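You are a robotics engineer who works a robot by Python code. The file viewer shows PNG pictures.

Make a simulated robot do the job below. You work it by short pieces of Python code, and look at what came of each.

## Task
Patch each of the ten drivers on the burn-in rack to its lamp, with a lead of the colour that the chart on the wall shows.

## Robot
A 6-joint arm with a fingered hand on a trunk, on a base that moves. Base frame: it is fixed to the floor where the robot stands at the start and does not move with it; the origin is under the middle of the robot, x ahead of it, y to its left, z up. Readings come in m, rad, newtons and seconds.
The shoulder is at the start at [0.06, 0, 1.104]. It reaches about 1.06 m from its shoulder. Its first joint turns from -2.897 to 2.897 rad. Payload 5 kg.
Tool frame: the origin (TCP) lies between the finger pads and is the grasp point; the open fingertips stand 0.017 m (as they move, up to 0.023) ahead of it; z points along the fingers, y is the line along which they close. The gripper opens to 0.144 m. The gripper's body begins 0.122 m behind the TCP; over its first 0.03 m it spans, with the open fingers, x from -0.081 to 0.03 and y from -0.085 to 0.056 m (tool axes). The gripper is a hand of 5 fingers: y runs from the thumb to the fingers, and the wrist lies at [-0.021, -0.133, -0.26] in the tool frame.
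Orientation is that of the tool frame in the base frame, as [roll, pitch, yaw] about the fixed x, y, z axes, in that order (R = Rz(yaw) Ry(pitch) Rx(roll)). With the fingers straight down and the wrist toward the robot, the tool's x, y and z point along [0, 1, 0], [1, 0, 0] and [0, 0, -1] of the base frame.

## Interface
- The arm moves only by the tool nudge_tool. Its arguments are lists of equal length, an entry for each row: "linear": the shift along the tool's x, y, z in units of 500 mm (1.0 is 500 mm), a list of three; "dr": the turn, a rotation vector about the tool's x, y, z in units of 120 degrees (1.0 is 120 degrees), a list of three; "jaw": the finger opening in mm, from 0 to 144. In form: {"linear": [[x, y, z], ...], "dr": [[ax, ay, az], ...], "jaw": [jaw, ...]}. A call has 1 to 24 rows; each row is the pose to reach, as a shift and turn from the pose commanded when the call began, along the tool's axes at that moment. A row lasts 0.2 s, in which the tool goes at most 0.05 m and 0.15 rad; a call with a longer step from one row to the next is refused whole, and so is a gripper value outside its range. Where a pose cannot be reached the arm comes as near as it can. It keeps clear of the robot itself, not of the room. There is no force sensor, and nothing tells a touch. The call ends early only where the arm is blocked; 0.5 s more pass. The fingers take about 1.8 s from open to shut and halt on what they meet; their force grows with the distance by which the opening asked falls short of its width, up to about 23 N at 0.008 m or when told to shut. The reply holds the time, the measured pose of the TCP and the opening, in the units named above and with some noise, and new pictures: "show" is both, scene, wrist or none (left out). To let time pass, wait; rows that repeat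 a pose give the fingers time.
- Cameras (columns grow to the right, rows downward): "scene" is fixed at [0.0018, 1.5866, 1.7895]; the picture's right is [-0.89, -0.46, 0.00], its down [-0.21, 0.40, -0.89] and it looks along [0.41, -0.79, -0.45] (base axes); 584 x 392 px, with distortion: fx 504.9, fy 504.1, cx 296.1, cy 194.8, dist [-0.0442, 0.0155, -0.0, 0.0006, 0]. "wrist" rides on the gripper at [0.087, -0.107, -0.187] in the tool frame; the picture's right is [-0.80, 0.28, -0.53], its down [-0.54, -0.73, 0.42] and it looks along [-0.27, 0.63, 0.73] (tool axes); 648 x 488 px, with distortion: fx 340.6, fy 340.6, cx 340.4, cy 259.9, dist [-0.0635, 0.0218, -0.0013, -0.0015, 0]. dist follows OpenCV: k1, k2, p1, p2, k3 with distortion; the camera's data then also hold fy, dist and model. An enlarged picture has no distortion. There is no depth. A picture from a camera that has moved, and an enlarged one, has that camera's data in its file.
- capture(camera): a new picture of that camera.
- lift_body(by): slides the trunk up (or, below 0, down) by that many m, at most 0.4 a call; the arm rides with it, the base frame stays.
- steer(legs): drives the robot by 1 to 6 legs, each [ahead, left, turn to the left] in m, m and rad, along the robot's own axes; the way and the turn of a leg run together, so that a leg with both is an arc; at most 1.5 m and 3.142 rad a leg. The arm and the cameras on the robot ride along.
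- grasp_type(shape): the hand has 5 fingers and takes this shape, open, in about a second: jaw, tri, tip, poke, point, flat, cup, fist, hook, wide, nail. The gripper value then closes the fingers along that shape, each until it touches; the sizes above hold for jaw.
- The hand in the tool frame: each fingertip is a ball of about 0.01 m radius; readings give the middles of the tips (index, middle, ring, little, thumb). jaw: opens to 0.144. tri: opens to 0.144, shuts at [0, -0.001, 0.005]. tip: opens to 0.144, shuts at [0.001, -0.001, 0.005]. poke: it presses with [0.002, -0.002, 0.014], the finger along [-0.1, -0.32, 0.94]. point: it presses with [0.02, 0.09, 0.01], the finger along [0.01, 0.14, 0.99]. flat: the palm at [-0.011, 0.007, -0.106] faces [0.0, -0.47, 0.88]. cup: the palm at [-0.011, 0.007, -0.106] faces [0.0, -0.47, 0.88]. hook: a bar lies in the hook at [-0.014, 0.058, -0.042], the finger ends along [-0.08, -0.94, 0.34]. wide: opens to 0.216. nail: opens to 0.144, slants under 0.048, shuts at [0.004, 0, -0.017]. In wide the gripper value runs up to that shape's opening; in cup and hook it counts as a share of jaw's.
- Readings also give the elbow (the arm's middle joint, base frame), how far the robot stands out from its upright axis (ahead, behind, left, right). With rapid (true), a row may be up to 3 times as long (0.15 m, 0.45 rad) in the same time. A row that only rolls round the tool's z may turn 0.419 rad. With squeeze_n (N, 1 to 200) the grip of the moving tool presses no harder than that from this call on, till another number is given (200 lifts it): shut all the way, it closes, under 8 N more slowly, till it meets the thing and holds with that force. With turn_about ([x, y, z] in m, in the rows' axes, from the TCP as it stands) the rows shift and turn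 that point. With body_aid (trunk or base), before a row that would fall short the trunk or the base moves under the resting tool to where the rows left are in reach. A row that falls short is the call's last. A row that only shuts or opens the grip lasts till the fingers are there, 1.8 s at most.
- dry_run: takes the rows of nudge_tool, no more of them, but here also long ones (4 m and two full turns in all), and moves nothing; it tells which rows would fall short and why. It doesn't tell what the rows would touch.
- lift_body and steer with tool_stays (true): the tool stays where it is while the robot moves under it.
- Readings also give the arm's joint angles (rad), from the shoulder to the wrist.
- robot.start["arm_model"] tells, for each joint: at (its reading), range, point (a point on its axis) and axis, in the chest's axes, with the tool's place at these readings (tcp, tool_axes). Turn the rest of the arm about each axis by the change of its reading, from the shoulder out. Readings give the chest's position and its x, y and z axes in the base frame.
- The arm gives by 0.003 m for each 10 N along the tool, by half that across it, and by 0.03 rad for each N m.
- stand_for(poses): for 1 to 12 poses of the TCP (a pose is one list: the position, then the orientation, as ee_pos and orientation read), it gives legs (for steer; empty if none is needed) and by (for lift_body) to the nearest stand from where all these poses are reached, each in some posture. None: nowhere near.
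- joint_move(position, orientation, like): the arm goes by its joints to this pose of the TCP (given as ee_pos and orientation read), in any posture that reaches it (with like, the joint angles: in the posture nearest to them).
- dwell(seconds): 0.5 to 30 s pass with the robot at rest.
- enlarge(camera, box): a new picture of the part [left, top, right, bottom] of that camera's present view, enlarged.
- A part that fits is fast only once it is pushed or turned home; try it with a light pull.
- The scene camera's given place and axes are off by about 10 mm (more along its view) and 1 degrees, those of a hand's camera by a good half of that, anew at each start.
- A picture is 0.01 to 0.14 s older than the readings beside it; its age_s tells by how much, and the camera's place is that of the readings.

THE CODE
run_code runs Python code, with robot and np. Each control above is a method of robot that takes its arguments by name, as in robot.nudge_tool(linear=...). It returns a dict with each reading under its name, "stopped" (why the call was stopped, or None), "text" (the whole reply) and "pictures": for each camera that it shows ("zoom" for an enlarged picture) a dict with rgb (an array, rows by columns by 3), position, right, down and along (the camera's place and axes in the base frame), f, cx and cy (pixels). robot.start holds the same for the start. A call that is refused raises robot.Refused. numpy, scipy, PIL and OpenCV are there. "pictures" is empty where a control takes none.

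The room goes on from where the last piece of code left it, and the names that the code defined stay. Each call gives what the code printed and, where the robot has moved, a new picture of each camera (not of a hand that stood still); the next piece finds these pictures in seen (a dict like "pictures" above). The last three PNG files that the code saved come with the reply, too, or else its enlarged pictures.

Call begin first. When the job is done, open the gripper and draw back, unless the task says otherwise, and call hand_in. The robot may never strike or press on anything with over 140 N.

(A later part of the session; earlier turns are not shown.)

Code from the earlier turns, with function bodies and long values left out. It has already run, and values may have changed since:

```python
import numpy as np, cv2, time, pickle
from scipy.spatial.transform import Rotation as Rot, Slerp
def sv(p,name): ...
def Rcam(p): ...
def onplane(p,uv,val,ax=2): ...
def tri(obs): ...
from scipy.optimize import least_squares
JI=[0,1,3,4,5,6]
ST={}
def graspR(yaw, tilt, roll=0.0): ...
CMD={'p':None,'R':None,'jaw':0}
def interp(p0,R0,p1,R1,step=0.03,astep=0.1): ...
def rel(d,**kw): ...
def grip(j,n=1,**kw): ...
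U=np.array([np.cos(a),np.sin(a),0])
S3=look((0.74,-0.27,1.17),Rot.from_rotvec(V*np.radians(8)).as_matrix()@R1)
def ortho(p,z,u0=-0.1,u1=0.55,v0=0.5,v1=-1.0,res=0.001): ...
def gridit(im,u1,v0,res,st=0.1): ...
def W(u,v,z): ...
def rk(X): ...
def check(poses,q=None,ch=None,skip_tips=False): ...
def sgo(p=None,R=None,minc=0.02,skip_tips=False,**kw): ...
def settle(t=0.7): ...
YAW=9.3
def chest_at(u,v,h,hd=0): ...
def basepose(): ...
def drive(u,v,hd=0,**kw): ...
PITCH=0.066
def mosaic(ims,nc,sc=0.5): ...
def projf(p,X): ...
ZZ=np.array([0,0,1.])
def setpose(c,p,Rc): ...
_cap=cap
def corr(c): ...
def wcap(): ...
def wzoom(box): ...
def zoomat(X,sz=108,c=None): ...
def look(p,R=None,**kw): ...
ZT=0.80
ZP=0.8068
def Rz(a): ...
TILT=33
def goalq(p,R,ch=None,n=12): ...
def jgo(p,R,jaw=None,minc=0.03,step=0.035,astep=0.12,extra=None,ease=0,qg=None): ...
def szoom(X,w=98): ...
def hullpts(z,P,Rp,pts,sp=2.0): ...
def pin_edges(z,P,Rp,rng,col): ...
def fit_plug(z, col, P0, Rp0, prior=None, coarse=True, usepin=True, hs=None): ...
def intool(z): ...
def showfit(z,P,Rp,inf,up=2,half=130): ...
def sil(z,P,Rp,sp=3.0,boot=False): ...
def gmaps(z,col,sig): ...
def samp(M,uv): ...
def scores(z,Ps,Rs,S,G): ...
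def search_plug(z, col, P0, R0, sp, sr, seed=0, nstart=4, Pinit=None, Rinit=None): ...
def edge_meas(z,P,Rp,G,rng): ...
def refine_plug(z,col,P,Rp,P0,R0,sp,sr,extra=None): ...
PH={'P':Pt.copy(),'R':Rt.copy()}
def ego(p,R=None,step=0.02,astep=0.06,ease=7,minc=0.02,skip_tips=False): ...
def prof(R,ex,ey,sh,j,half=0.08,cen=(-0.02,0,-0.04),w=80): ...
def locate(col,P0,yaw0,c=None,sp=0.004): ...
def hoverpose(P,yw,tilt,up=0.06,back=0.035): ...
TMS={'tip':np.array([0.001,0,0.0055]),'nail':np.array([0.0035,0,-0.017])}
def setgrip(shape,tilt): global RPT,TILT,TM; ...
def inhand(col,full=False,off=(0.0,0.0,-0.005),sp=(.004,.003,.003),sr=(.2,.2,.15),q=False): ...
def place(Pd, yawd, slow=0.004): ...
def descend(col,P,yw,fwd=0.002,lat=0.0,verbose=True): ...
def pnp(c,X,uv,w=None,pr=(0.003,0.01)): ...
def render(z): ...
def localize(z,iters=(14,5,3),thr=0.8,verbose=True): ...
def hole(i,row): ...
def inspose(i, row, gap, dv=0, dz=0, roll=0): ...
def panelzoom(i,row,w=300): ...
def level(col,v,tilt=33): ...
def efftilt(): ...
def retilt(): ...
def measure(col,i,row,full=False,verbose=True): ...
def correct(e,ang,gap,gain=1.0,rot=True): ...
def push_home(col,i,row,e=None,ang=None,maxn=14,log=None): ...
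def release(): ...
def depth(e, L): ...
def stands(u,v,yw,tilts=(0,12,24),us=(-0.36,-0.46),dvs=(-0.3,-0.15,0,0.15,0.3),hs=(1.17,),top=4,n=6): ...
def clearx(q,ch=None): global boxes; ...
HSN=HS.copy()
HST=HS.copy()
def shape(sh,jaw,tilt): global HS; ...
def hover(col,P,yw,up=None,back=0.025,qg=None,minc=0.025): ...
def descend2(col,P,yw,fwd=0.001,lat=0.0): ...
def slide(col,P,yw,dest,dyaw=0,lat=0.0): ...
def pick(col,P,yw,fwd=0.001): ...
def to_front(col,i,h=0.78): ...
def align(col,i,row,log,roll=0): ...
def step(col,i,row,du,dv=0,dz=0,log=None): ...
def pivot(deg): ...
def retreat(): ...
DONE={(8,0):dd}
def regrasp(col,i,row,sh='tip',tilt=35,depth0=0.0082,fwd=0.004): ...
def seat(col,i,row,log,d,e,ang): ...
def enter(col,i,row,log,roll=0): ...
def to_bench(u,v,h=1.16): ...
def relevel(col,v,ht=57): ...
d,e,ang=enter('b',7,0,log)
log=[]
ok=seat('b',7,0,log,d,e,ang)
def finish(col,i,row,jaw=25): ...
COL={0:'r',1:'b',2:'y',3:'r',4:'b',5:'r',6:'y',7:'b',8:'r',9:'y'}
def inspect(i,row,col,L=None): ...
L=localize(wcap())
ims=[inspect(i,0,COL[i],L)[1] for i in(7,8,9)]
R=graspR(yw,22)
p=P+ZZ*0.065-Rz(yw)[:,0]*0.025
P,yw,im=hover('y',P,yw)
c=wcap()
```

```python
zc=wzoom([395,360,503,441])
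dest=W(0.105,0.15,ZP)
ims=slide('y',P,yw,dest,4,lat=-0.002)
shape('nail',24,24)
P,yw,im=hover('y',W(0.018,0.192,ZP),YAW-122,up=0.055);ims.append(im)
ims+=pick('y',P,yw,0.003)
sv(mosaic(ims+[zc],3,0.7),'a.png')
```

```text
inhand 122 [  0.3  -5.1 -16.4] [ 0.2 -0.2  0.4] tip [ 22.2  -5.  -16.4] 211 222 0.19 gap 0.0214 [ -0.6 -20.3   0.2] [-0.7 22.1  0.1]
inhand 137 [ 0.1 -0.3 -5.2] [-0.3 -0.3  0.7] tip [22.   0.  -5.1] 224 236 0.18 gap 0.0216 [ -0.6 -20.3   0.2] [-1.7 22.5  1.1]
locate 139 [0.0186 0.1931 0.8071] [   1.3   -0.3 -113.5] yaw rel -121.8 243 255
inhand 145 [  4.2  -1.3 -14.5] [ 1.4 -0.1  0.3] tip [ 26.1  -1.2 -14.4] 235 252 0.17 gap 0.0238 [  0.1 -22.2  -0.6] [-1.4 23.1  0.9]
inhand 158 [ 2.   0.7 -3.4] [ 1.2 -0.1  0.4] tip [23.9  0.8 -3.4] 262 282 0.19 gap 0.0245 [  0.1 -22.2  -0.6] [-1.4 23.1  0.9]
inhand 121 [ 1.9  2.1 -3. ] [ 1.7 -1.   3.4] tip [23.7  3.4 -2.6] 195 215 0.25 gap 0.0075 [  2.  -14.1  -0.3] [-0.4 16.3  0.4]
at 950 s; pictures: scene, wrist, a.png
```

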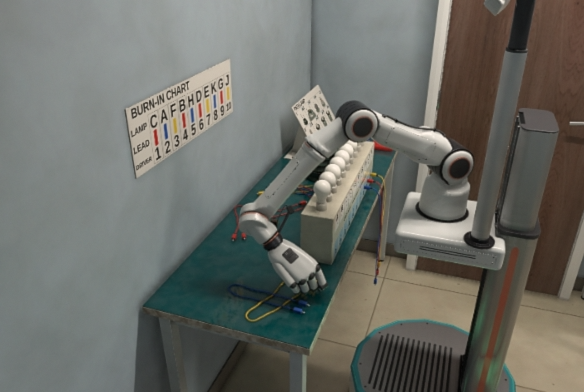

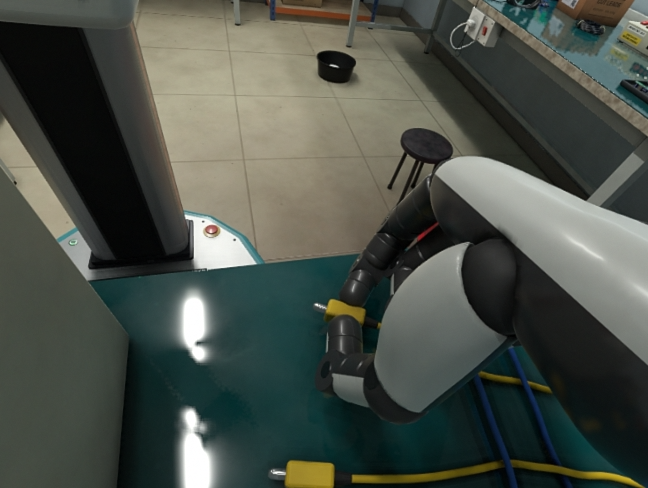

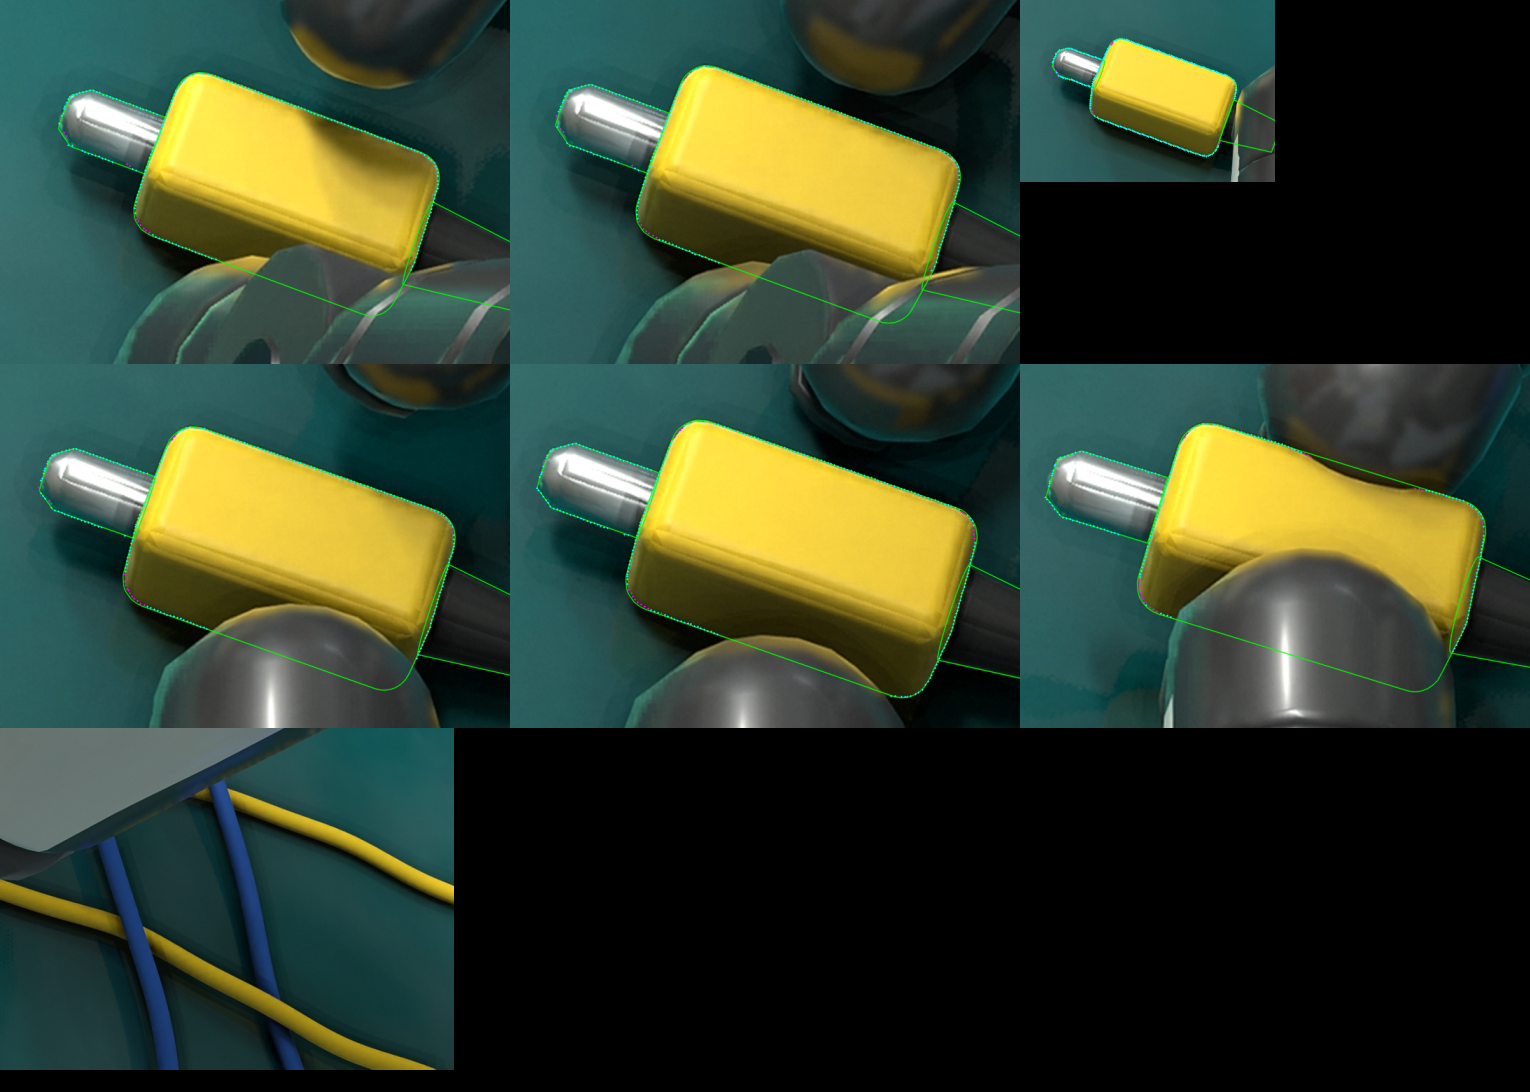

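```python
a=wzoom([460,345,620,488]);b=szoom(W(0.11,0.28,0.80),70)
sv(a,'a.png');sv(b,'b.png')
```

```text
at 950 s; pictures: a.png, b.png
```

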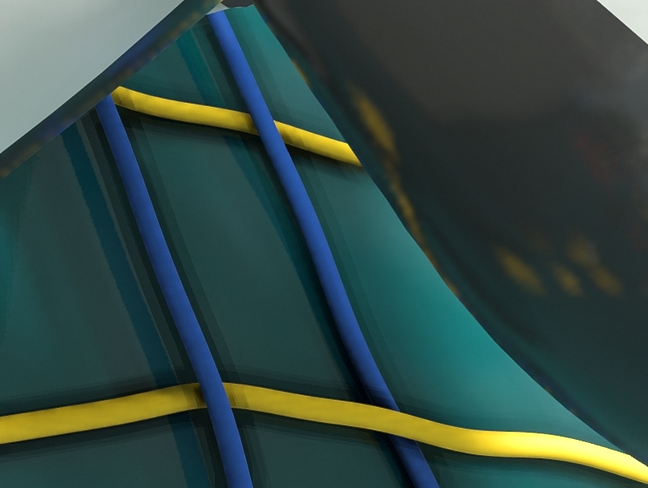

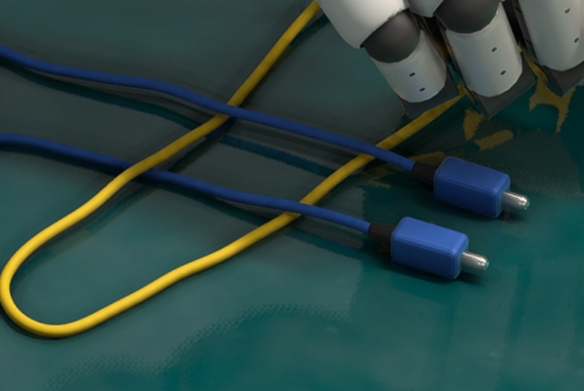

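```python
ims=[]
for p in [W(-0.02,0.21,0.86),W(-0.05,0.24,0.92),W(-0.05,0.27,1.0)]:
    ego(p,graspR(YAW-135,24),minc=0.003,ease=3,step=0.015);settle(0.5);ims.append(szoom(W(0.07,0.28,0.84),130))
sv(mosaic(ims,2,1),'a.png');print(ST['q'])
```

```text
[-0.696  0.609  0.     1.559  0.056  1.775 -2.286]
at 958 s; pictures: scene, wrist, a.png
```

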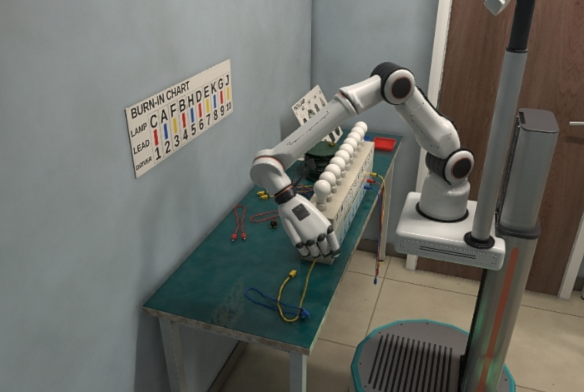

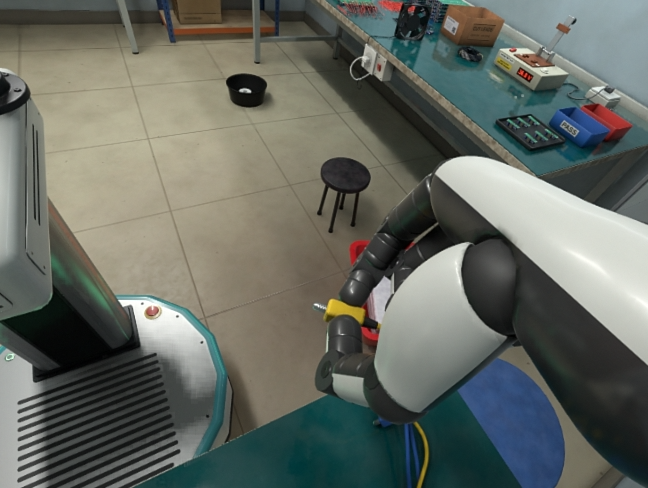

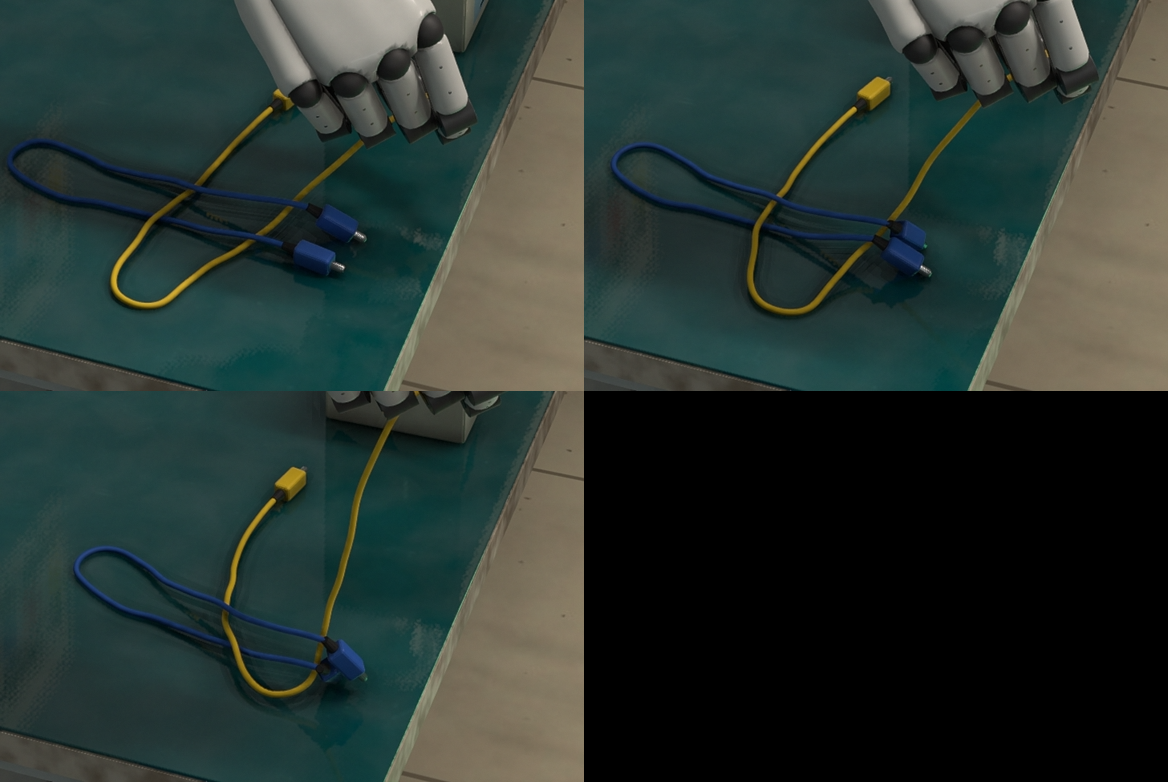

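```python
ims=[]
for p in [W(0.08,0.27,1.05),W(0.11,0.24,1.13),W(0.12,0.23,1.21),W(0.12,0.22,1.28)]:
    ego(p,graspR(YAW-150,10 if p[2]<1.2 else 0),minc=0.003,ease=3,step=0.015);settle(0.5);ims.append(szoom(W(0.1,0.28,0.88),150));print(ST['q'])
sv(mosaic(ims,2,1),'a.png');inhand('y')
```

```text
[-0.529  0.559  0.     1.442  0.173  1.63  -2.211]
[-0.459  0.539  0.     1.276  0.028  1.883 -2.267]
[-0.429  0.389  0.     1.276  0.038  1.885 -2.304]
[-0.417  0.393  0.     1.103 -0.07   2.096 -2.323]
inhand 111 [ 2.2  1.6 -4.1] [ 1.5 -3.7  2.9] tip [24.   2.7 -2.7] 181 193 0.22 gap 0.007 [  2.1 -12.1  -0.6] [-0.8 16.8  0.3]
at 972 s; pictures: scene, wrist, a.png
```

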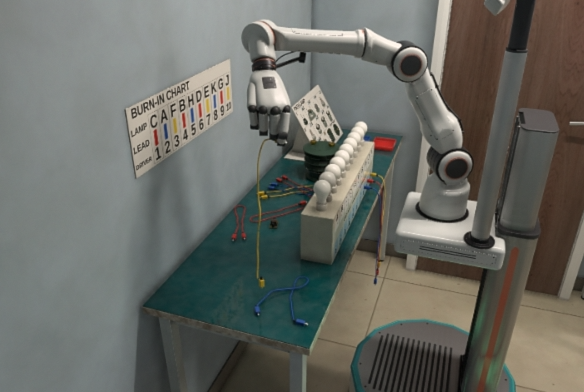

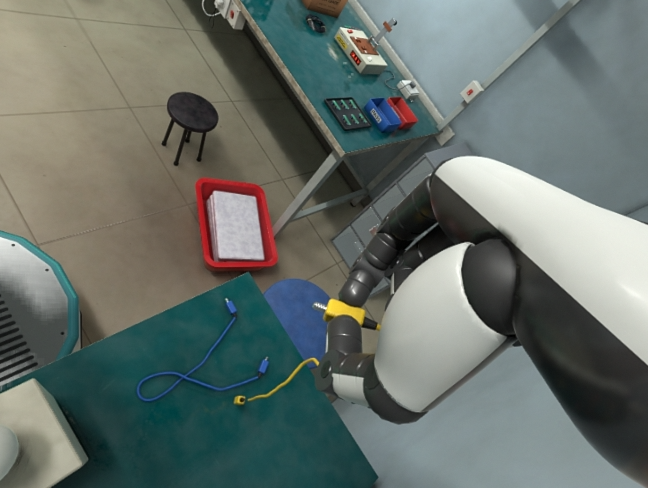

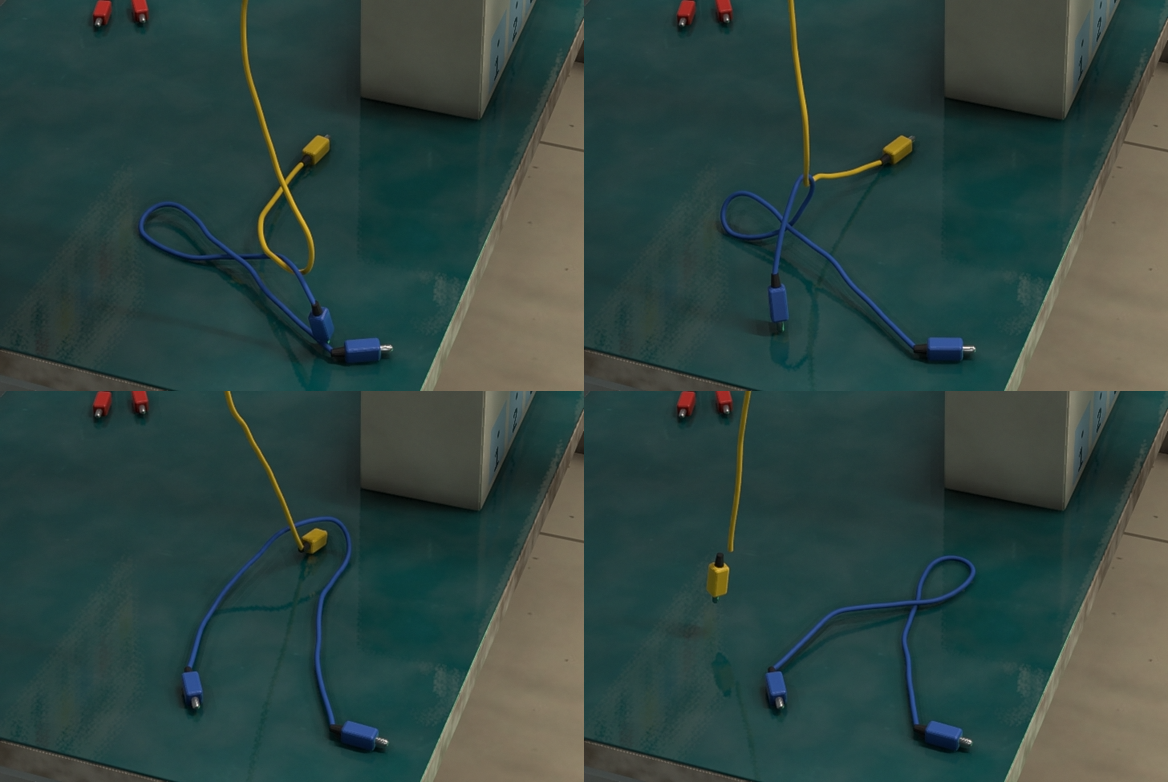

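```python
ego(W(0.12,0.2,1.36),graspR(YAW-170,10),ease=5);print(ST['q'])
print(drive(-0.68,-0.12));print(rk(CMD['p']))
to_front('y',6,0.75)
```

```text
[-0.358  0.428  0.     0.869 -0.145  2.281 -1.983]
(array([-0.6864, -0.1198]), np.float64(0.6829007030678476))
[-0.1847  0.2021  1.3583]
inhand 100 [ 3.2  2.8 -2.3] [ -1.1 -10.6   5.2] tip [24.7  4.8  1.7] 159 186 0.24 gap 0.0071 [  2.1 -11.9  -0.3] [-0.3 17.4  0.7]
[-0.1043 -0.4042  0.8918] [-0.639 -0.131  0.     1.871 -1.445  1.702  2.103]
at 1007 s; pictures: scene, wrist, 1102_zoom.png
```

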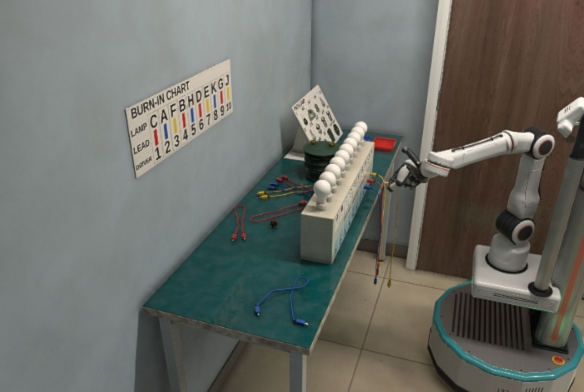

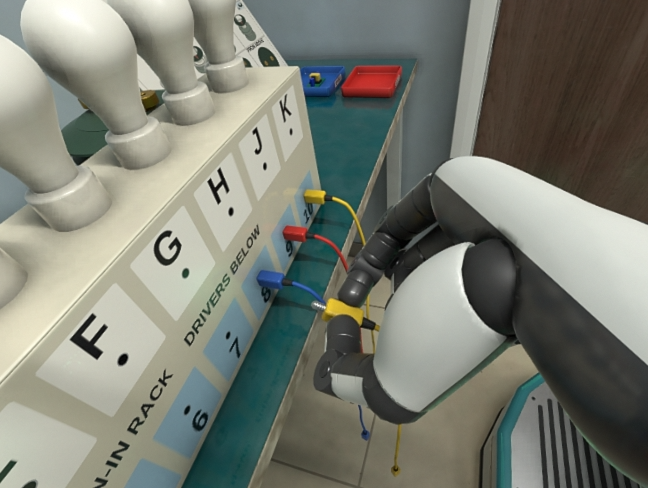

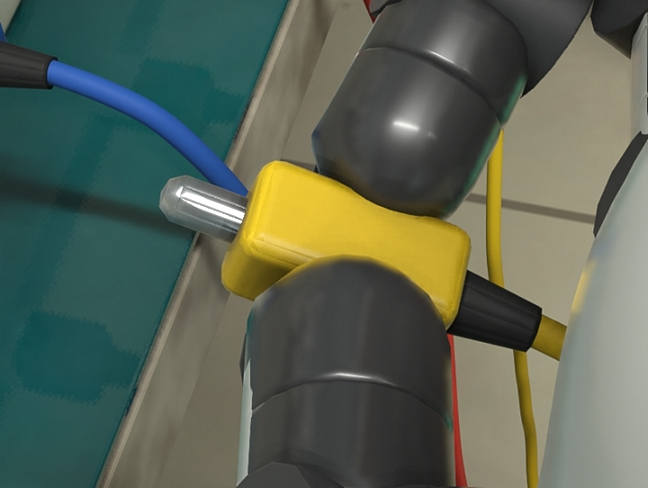

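```python
def plug_lower(col,i):
    log=[relevel(col,-PITCH*i+0.045)]
    if TILT<24: log.append(relevel(col,-PITCH*i+0.045,59))
    d,e,ang=enter(col,i,0,log);assert d>0.0012,'not entered'
    ok=seat(col,i,0,log,d,e,ang)
    if ok: dd,zi=finish(col,i,0);log.append(zi);retreat()
    sv(mosaic([log[0],log[1],log[-1]],3,0.7),'a.png');return ok
print(plug_lower('y',6))
```

```text
inhand 102 [ 2.8  2.  -3.1] [ 1.1 -1.7  5.4] tip [24.6  4.  -2.5] 203 222 0.24 gap 0.0066 [  2.1 -11.9   0.1] [-1.2 16.3  0.9]
eff 31.238666227763016
tip-hole (u,v,z) mm [-12.22  -1.31   2.49] yaw,pitch [-1.8  2.8] eff tilt 28.7 inl 191 loc 36
tip-hole (u,v,z) mm [-4.35 -0.84 -1.25] yaw,pitch [-1.4 -1.5] eff tilt 29.0 inl 187 loc 26
tip-hole (u,v,z) mm [-3.95  0.89 -0.32] yaw,pitch [-1.6 -1.8] eff tilt 29.2 inl 192 loc 27
tip-hole (u,v,z) mm [-3.54  0.04  0.6 ] yaw,pitch [-1.6 -1.8] eff tilt 29.3 inl 192 loc 24
tip-hole (u,v,z) mm [1.89 0.51 1.  ] yaw,pitch [ 1.  -0.8] eff tilt 28.3 inl 166 loc 18
    depth 1.89 in hand [ 2.6  2.2 -3. ] cmd-true [ 1.1  1.5 -0. ]
tip-hole (u,v,z) mm [3.01 0.56 1.15] yaw,pitch [ 0.8 -0.3] eff tilt 27.9 inl 174 loc 19
    depth 3.01 in hand [ 2.6  2.2 -2.9] cmd-true [ 1.9  1.8 -0.2]
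tip-hole (u,v,z) mm [4.11 0.89 1.3 ] yaw,pitch [ 0.9 -0.3] eff tilt 27.9 inl 172 loc 17
    depth 4.11 in hand [ 2.4  2.2 -2.8] cmd-true [ 2.6  1.9 -0.3]
tip-hole (u,v,z) mm [4.8  0.45 0.55] yaw,pitch [-0.4 -1.4] eff tilt 29.0 inl 181 loc 16
    depth 4.80 in hand [ 2.2  1.9 -3.1] cmd-true [ 3.6  1.8 -0.3]
tip-hole (u,v,z) mm [ 7.65 -0.27  0.38] yaw,pitch [-1.1 -0.6] eff tilt 28.3 inl 139 loc 14
    depth 7.65 in hand [ 2.3  1.9 -3. ] cmd-true [ 2.2  2.2 -0.1]
tip-hole (u,v,z) mm [ 8.29 -0.03  0.7 ] yaw,pitch [-1.5 -0.3] eff tilt 28.0 inl 140 loc 15
    depth 8.29 in hand [ 2.3  1.9 -2.9] cmd-true [ 2.6  1.3 -0.4]
tip-hole (u,v,z) mm [ 8.69 -0.07  0.22] yaw,pitch [-0.8  0.2] eff tilt 27.4 inl 142 loc 11
    depth 8.69 in hand [ 2.2  1.7 -3. ] cmd-true [3.  0.8 0.2]
tip-hole (u,v,z) mm [ 8.78 -0.41  0.31] yaw,pitch [-0.5  0.3] eff tilt 27.3 inl 221 loc 9
released depth 8.77
True
at 1047 s; pictures: scene, wrist, a.png
```

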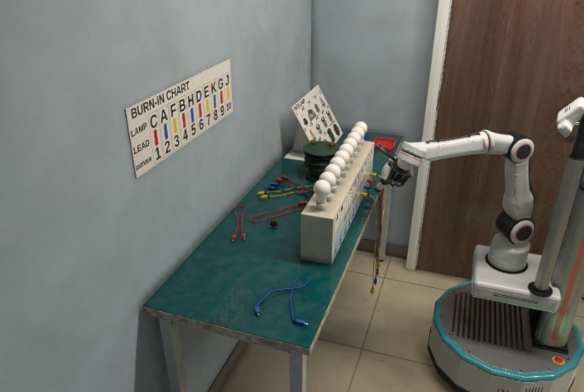

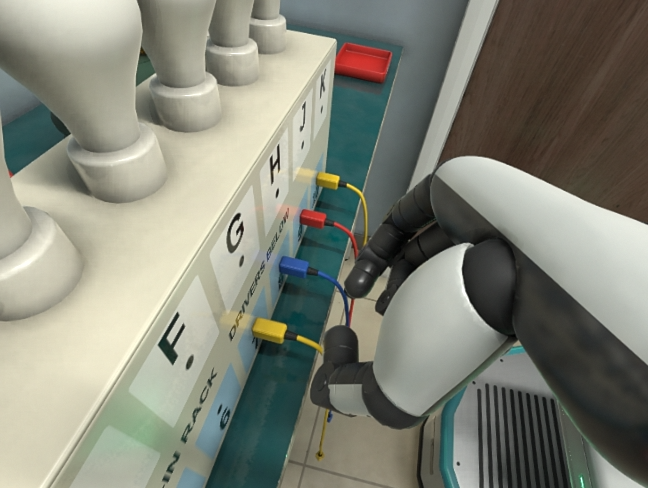

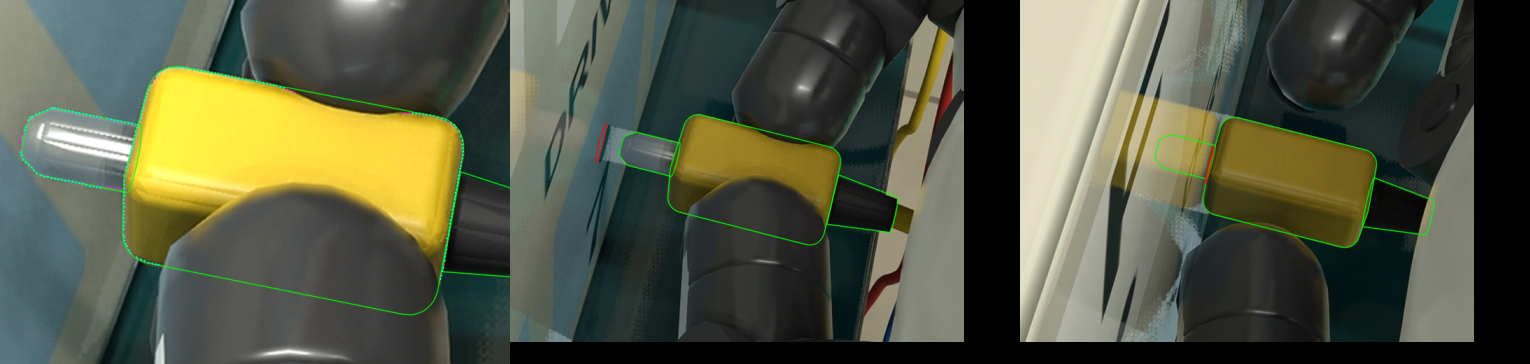

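```python
c=wcap();s=_cap('scene');X,r_=tri([(c,(321,453)),(s,(373,289))]);print('hanging plug',rk(X),r_)
print('base top',rk(tri([(c,(519,350)),(s,(482,272))])[0]), rk(onplane(s,(430,322),0.22)),rk(onplane(s,(430,322),0.3)),basepose())
to_bench(-0.40,-0.40)
shape('tip',22,10)
jgo(W(0.32,-0.40,1.05),graspR(YAW+10,5));settle();c1=wcap()
z=zoomat(W(0.26,-0.43,ZP),200,c1);sv(z,'a.png')
sv(gridit(ortho(c1,ZP,v0=0.1,v1=-0.8),0.55,0.1,0.001),'b.png')
```

```text
hanging plug [-0.0749 -0.3857  0.4244] [0.0091 0.0091]
base top [-0.5144 -0.7247  0.3796] [-0.3252 -0.4931  0.22  ] [-0.3257 -0.3959  0.3   ] (array([-0.6723, -0.5074]), np.float64(-0.06194443060222454))
(array([-0.3874, -0.4022]), np.float64(-0.6349022257330459))
at 1066 s; pictures: scene, wrist, a.png, b.png
```

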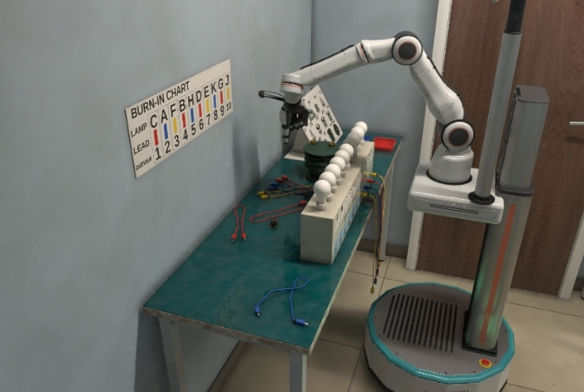

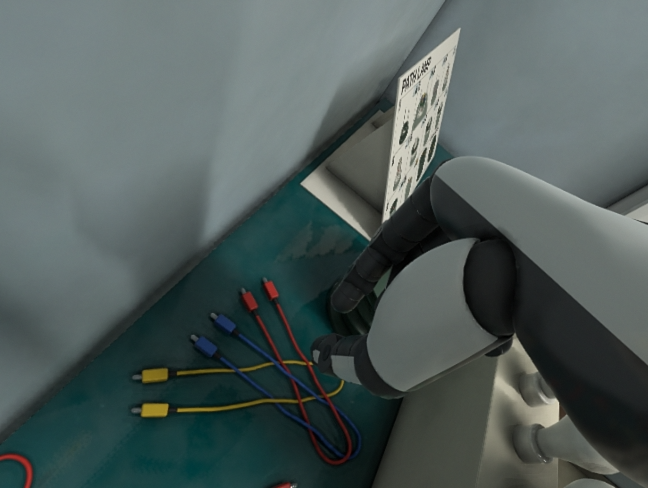

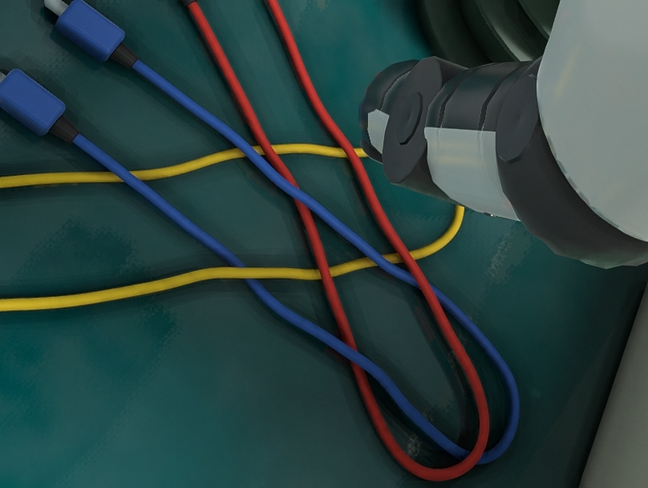

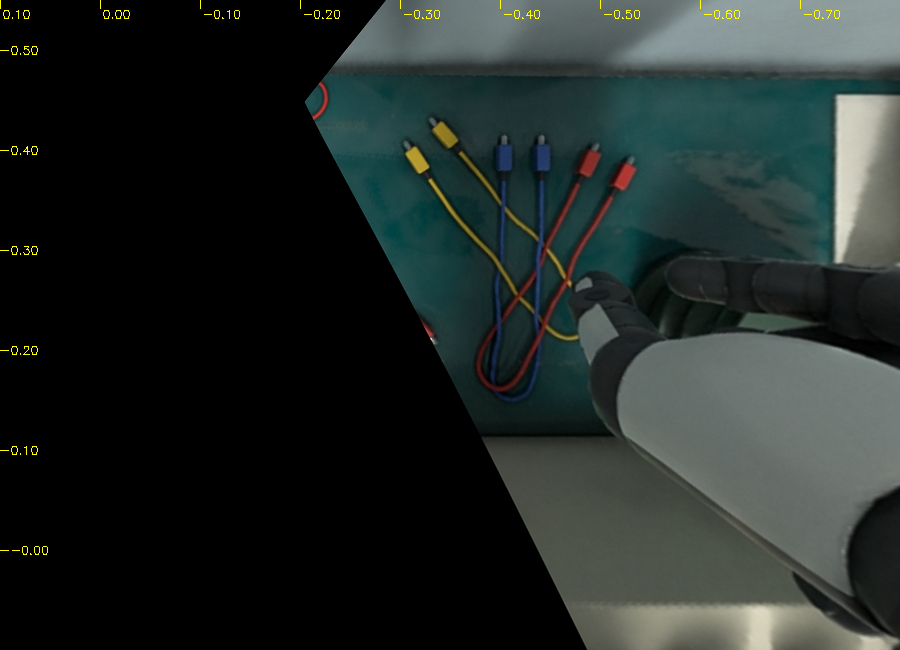

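```python
c2_=look(W(0.33,-0.47,1.12),graspR(YAW-35,15));sv(c2_,'a.png')
s3=corr(S3)
for z in(0.93,0.95): print(z,[rk(onplane(s3,uv,z)).round(3).tolist() for uv in[(271,315),(320,260),(372,290),(320,373)]])
def drawcirc(im,c,cen,r):
    t=np.linspace(0,2*np.pi,60);uv=projf(c,cen+r*np.c_[np.cos(t),np.sin(t),0*t]);cv2.polylines(im,[(uv*8).astype(np.int32)],True,(255,255,0),1,cv2.LINE_AA,3);return im
im=np.array(c2_['rgb']).astype(np.uint8).copy()
for z in(0.8,0.94): drawcirc(im,c2_,W(0.215,-0.58,z),0.075)
sv(im,'a.png');im=np.array(s3['rgb']).astype(np.uint8).copy()
for z in(0.8,0.94): drawcirc(im,s3,W(0.215,-0.58,z),0.075)
sv(im,'b.png')
```

```text
0.93 [[0.183, -0.53, 0.93], [0.299, -0.555, 0.93], [0.309, -0.657, 0.93], [0.149, -0.631, 0.93]]
0.95 [[0.177, -0.526, 0.95], [0.287, -0.55, 0.95], [0.297, -0.648, 0.95], [0.144, -0.622, 0.95]]
at 1068 s; pictures: scene, wrist, a.png, b.png
```

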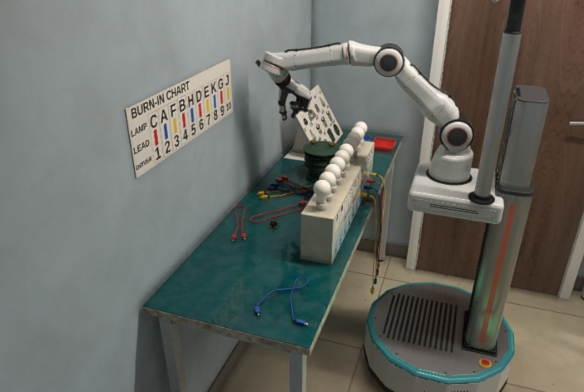

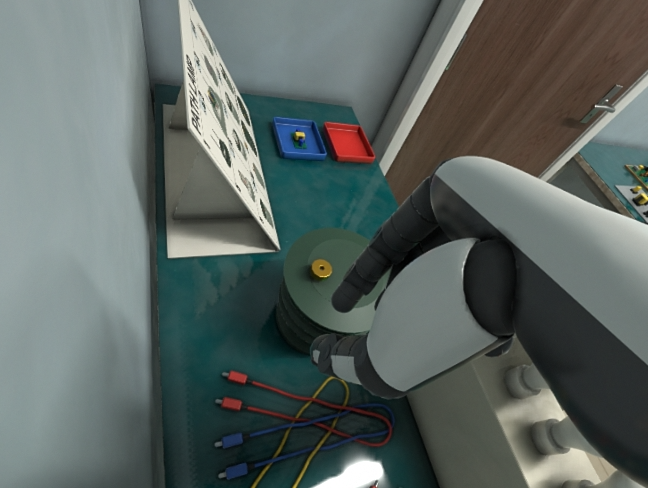

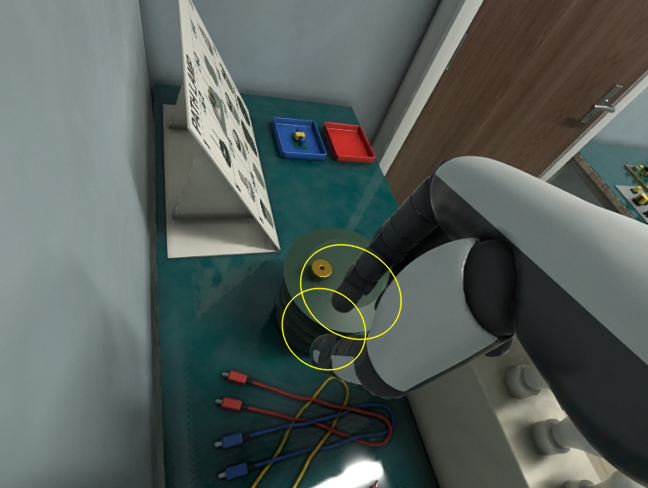

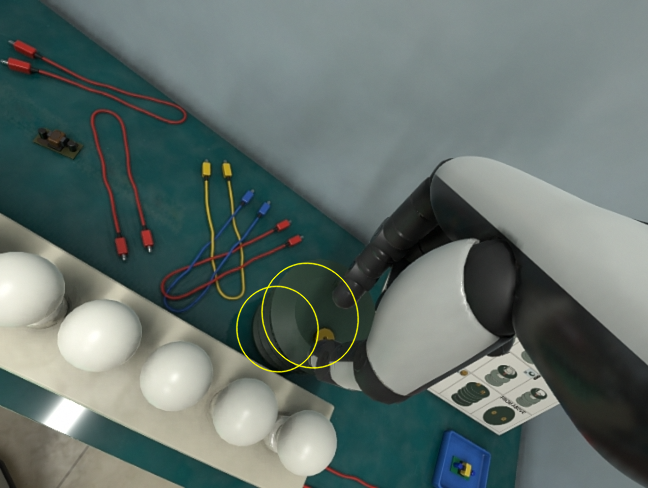

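```python
pts=[rk(onplane(c2_,uv,0.95)) for uv in[(335,229),(284,275),(350,333),(300,241),(300,313)]]+[rk(onplane(s3,uv,0.95)) for uv in[(271,315),(320,260),(290,362)]]
for z in(0.91,0.93,0.95):
    pts=np.array([rk(onplane(c2_,uv,z)) for uv in[(335,229),(284,275),(350,333),(300,241),(300,313)]]+[rk(onplane(s3,uv,z)) for uv in[(271,315),(320,260),(290,362)]])
    s=least_squares(lambda y:np.linalg.norm(pts[:,:2]-y[:2],axis=1)-y[2],[0.22,-0.6,0.08]);print(z,s.x,np.std(s.fun))
print('card',rk(onplane(c2_,(168,257),0.8)),rk(onplane(c2_,(280,250),0.8)),'wall',rk(onplane(c2_,(160,400),0.8)))
def boxes():
    return dict(table=([-0.052,-1.4,ZT-0.07],[0.5,0.45,ZT]),rack=([0,-0.65,ZT],[0.115,0.056,0.98]),bulbs=([0.025,-0.63,0.97],[0.09,0.035,1.092]),
      wall=([0.478,-3,0],[1,3,3]),green=([0.15,-0.66,ZT],[0.315,-0.555,0.965]),green2=([0.18,-0.69,ZT],[0.285,-0.525,0.965]),card=([0.26,-1.1,ZT],[0.5,-0.72,1.06]),pcb=([0.25,-0.17,ZT],[0.3,-0.1,ZT+0.025]),
      legL=([-0.02,0.38,0],[0.04,0.44,ZT]),trays=([-0.03,-1.3,ZT],[0.25,-0.97,ZT+0.04]))
_boxes=boxes
for a in [(0.222,-0.32,-135),(0.275,-0.315,-125)]:
    for o in stands(*a,tilts=(0,10,20),us=(-0.36,),dvs=(-0.4,-0.3,-0.2,-0.1),top=7): print(o)
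    print()
```

```text
0.91 [ 0.2231 -0.6134  0.0865] 0.008460681982006016
0.93 [ 0.2233 -0.6038  0.0851] 0.002920420856271623
0.95 [ 0.2232 -0.5944  0.0844] 0.0037511121505373443
card [ 0.4541 -0.7443  0.8   ] [ 0.2607 -0.7435  0.8   ] wall [ 0.4754 -0.5141  0.8   ]
(1.09, 0, -0.36, -0.72, 1.17, [-0.5, 1.2, 0.9, 0.2, 1.5, -2.6], (0.042, 'table', 0))
(1.04, 10, -0.36, -0.62, 1.17, [-0.4, 1.3, 0.9, -0.0, 1.7, -2.7], (0.0423, 'table', 0))
(0.94, 0, -0.36, -0.62, 1.17, [-0.3, 1.1, 1.2, 0.2, 1.5, -2.8], (0.042, 'table', 0))
(0.92, 10, -0.36, -0.52, 1.17, [-0.2, 1.2, 1.1, -0.1, 1.7, -2.8], (0.0423, 'table', 0))
(0.83, 20, -0.36, -0.52, 1.17, [-0.3, 1.3, 0.9, -0.2, 2.0, -2.7], (0.0269, 'wall', 17))
(0.81, 0, -0.36, -0.52, 1.17, [-0.2, 1.0, 1.3, 0.1, 1.5, -2.9], (0.042, 'table', 0))
(0.79, 10, -0.36, -0.42, 1.17, [-0.1, 1.1, 1.2, -0.1, 1.7, -2.9], (0.0423, 'table', 0))

(np.float64(0.56), 0, -0.36, -0.61, 1.17, [-0.3, 1.4, 0.7, -0.1, 1.9, -2.9], (0.02, 'wall', 17))
(np.float64(0.17), 10, -0.36, -0.52, 1.17, [-0.2, 1.4, 0.6, -0.3, 2.1, -3.0], (-0.004, 'wall', 17))
(np.float64(-0.76), 20, -0.36, -0.42, 1.17, [-0.1, 1.7, 0.1, -1.0, 2.8, 2.8], (-0.0842, 'bulbs', 23))
(np.float64(-0.76), 20, -0.36, -0.42, 1.17, [-0.1, 1.7, 0.1, -1.7, -2.8, 2.1], (-0.0843, 'bulbs', 23))
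at 1068 s; pictures: none, as the robot has not moved
```

```python
for bv in(-0.6,-0.7):
  ch=chest_at(-0.35,bv,1.16)
  for sh,t,u,v,yw in[('tip',5,0.222,-0.32,-137),('tip',5,0.26,-0.335,-137),('nail',10,0.192,-0.30,-135),('nail',18,0.192,-0.30,-135)]:
    HS=HSN if sh=='nail' else HST
    for dz in(0,0.07):
        R=graspR(YAW+yw,t);print(bv,sh,t,u,dz,[(q[JI].round(2).tolist(),clearx(q,ch)) for q in goalq(W(u,v,0.811+dz)-R@TMS[sh],R,ch)])
HS=HST
```

```text
-0.6 tip 5 0.222 0 [([-0.32, 1.06, 1.19, 0.11, 1.56, -2.7], (0.056, 'rack', 1))]
-0.6 tip 5 0.222 0.07 [([-0.32, 0.94, 1.22, 0.05, 1.66, -2.69], (0.056, 'rack', 1))]
-0.6 tip 5 0.26 0 [([-0.29, 1.15, 1.0, 0.03, 1.69, -2.72], (0.0343, 'wall', 17))]
-0.6 tip 5 0.26 0.07 [([-0.29, 1.04, 1.04, -0.02, 1.78, -2.72], (0.0343, 'wall', 17))]
-0.6 nail 10 0.192 0 [([-0.38, 1.11, 1.16, 0.07, 1.6, -2.64], (0.0229, 'rack', 1))]
-0.6 nail 10 0.192 0.07 [([-0.38, 0.99, 1.21, 0.02, 1.69, -2.64], (0.0229, 'rack', 1))]
-0.6 nail 18 0.192 0 [([-0.4, 1.23, 0.96, -0.08, 1.81, -2.59], (0.0262, 'rack', 1))]
-0.6 nail 18 0.192 0.07 [([-0.4, 1.1, 1.02, -0.12, 1.89, -2.6], (0.0262, 'rack', 1))]
-0.7 tip 5 0.222 0 [([-0.46, 1.18, 0.96, 0.13, 1.61, -2.56], (0.056, 'rack', 1))]
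-0.7 tip 5 0.222 0.07 [([-0.46, 1.06, 0.99, 0.08, 1.7, -2.55], (0.056, 'rack', 1))]
-0.7 tip 5 0.26 0 [([-0.42, 1.3, 0.72, 0.04, 1.76, -2.59], (0.0343, 'wall', 17))]
-0.7 tip 5 0.26 0.07 [([-0.42, 1.18, 0.77, -0.0, 1.84, -2.59], (0.0344, 'wall', 17))]
-0.7 nail 10 0.192 0 [([-0.51, 1.26, 0.88, 0.08, 1.68, -2.51], (0.0229, 'rack', 1))]
-0.7 nail 10 0.192 0.07 [([-0.51, 1.13, 0.93, 0.04, 1.76, -2.51], (0.0229, 'rack', 1))]
-0.7 nail 18 0.192 0 [([-0.53, 1.45, 0.53, -0.11, 1.99, -2.48], (-0.004, 'bulbs', 27))]
-0.7 nail 18 0.192 0.07 [([-0.53, 1.3, 0.65, -0.14, 2.04, -2.49], (0.0262, 'rack', 1))]
at 1068 s; pictures: none, as the robot has not moved
```

```python
sgo(W(0.15,-0.35,1.25),graspR(YAW+10,10));print(drive(-0.355,-0.61))
shape('tip',22,5)
jgo(W(0.17,-0.36,1.2),graspR(YAW-150,5),minc=0.05)
P,yw,im=hover('r',W(0.222,-0.32,ZP),YAW-136,minc=0.02);sv(im,'a.png');print(ST['q'])
```

```text
(array([-0.3583, -0.6108]), np.float64(-0.3484233281676339))
locate 129 [ 0.2215 -0.3202  0.807 ] [   1.2   -0.3 -124.2] yaw rel -132.5 223 232
[-0.375  1.031  0.     1.056  0.03   1.723 -2.651]
at 1085 s; pictures: scene, wrist, a.png
```

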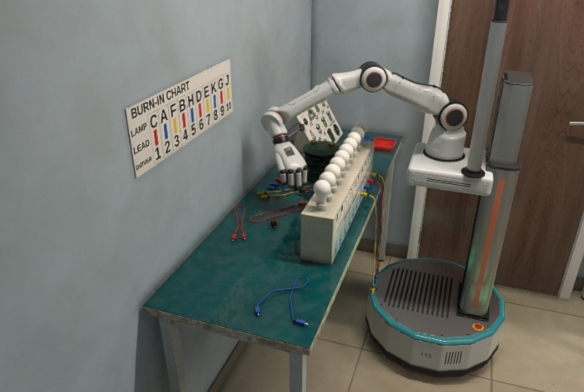

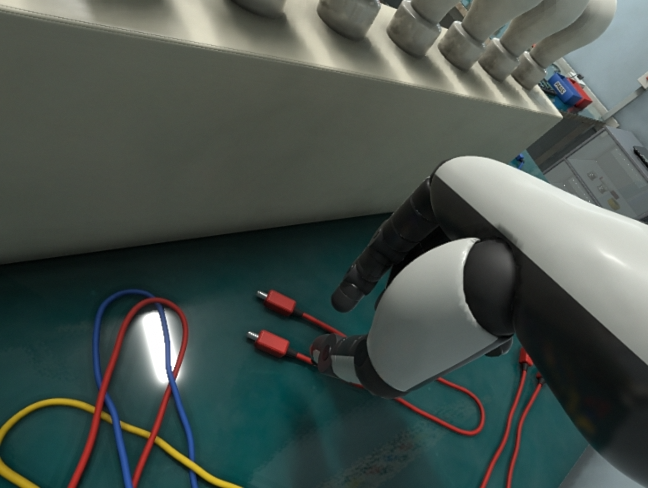

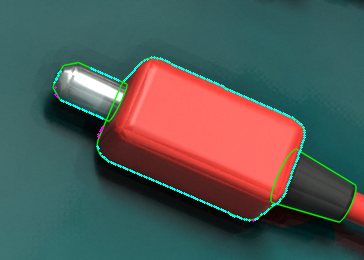

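```python
ims=slide('r',P,yw,W(0.262,-0.337,ZP),3,lat=-0.002)
rel([0,0,0.06]+U*0.0);shape('nail',24,12)
P,yw,im=hover('r',W(0.19,-0.30,ZP),YAW-134,up=0.055,minc=0.015);ims.append(im)
ims+=pick('r',P,yw,0.003)
sv(mosaic(ims,3,0.7),'a.png')
```

```text
inhand 108 [  2.6  -2.9 -18.8] [ 0.9 -2.9  1.9] tip [ 24.4  -2.1 -17.7] 189 207 0.31 gap 0.0211 [  0.2 -21.4  -0.5] [-1.6 22.9  0.9]
inhand 115 [-1.6 -0.6 -3.8] [ 0.9 -5.2  3.3] tip [20.2  0.6 -1.8] 155 202 0.36 gap 0.0211 [  0.2 -21.4  -0.5] [-1.6 22.9  0.9]
locate 137 [ 0.1879 -0.2989  0.8078] [   0.2   -2.  -124. ] yaw rel -132.4 253 263
inhand 127 [  3.9  -0.7 -17.9] [ 1.7 -1.3  0.3] tip [ 25.8  -0.6 -17.5] 183 226 0.25 gap 0.0248 [  0.4 -23.2  -1.3] [-0.7 23.3  1.1]
inhand 135 [ 3.2  1.7 -3.8] [ 1.6 -1.   0.2] tip [25.1  1.8 -3.5] 194 238 0.38 gap 0.0242 [ -0.7 -21.3  -0.7] [-0.7 23.3  1.1]
inhand 92 [ 3.4  1.3 -3.4] [ 3.1 -0.5  2.3] tip [25.3  2.2 -3.2] 180 198 0.3 gap 0.0079 [  1.  -13.   -0.6] [-1.  16.1  1.1]
at 1117 s; pictures: scene, wrist, a.png
```

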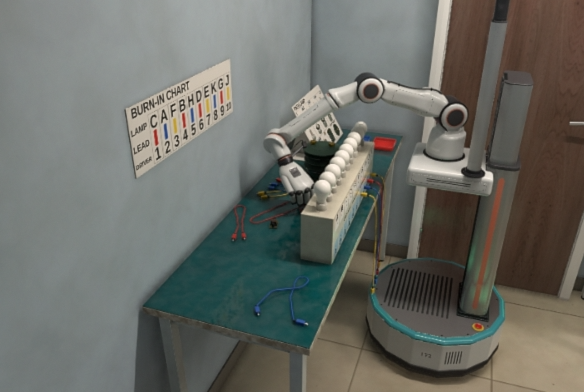

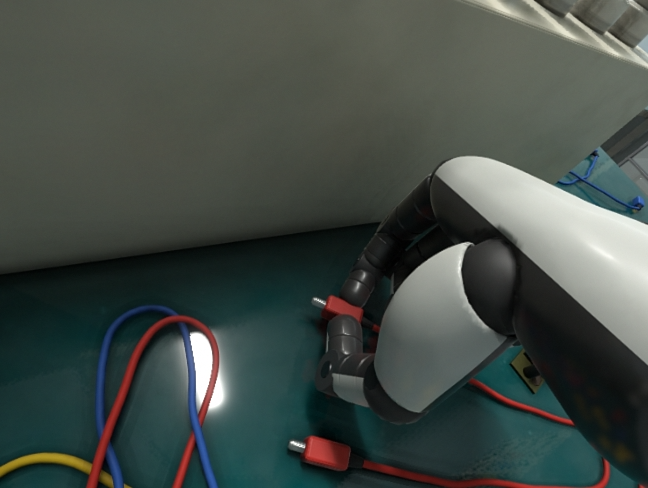

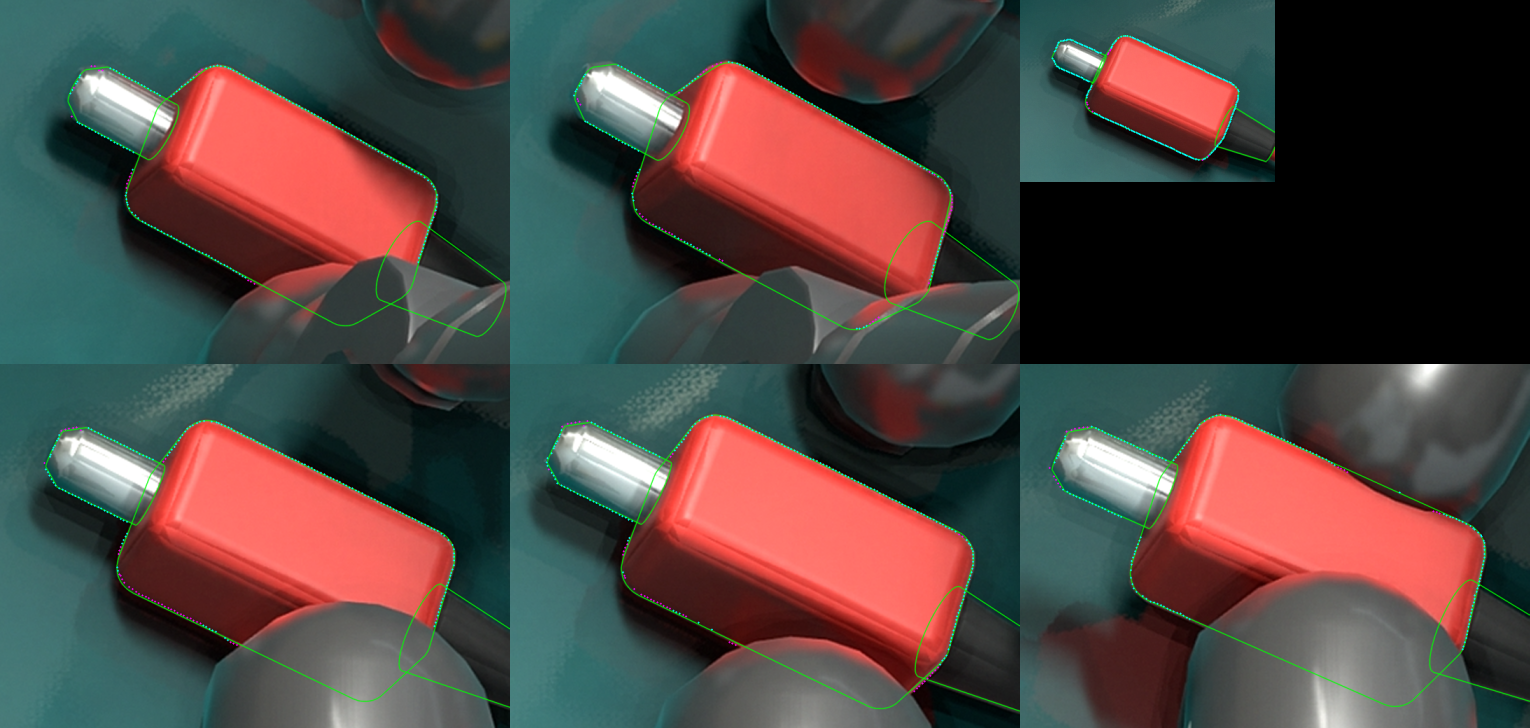

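```python
def chain(wps,q=None):
    q=ST['q'] if q is None else q;p0,R0=CMD['p'],CMD['R']
    for p,R in wps:
        s=check(interp(p0,R0,p,R,0.02,0.06),q,skip_tips=True);q=s['q'];p0,R0=p,R;print(rk(p).round(2),s)
def wp(u,v,z,yw,t): return W(u,v,z),graspR(YAW+yw,t)
wps=[wp(0.22,-0.33,1.0,-140,10),wp(0.22,-0.35,1.15,-165,5),wp(0.22,-0.35,1.29,-215,5),wp(0.25,-0.35,1.40,-280,30),wp(0.25,-0.4,1.6,-330,70)]
chain(wps)
```

```text
[ 0.22 -0.33  1.  ] {'q': array([-0.3342,  0.8445,  0.    ,  1.0859, -0.112 ,  1.9778, -2.6207]), 'err': 0.0, 'jump': 0.04, 'margin': 0.36, 'clear': (0.0211, 'rack', 1)}
[ 0.22 -0.35  1.15] {'q': array([-0.2443,  0.4835,  0.    ,  1.2858,  0.0821,  1.8055, -2.2226]), 'err': 0.0, 'jump': 0.05, 'margin': 0.43, 'clear': (0.068, 'wall', 17)}
[ 0.22 -0.35  1.29] {'q': array([-0.2667,  0.1199,  0.    ,  1.4346,  0.1183,  1.364 , -1.1605]), 'err': 0.0, 'jump': 0.08, 'margin': 0.57, 'clear': (0.1284, 'wall', 17)}
[ 0.25 -0.35  1.4 ] {'q': array([-0.3474, -0.0754,  0.    ,  1.4864, -0.2273,  1.0812,  0.3866]), 'err': 0.0, 'jump': 0.08, 'margin': 0.37, 'clear': (0.1569, 'wall', 9)}
[ 0.25 -0.4   1.6 ] {'q': array([-0.6631, -0.2542,  0.    ,  1.5172, -1.3023,  1.1583,  2.0129]), 'err': 0.0, 'jump': 0.1, 'margin': 0.16, 'clear': (0.1624, 'wall', 1)}
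at 1117 s; pictures: none, as the robot has not moved
```

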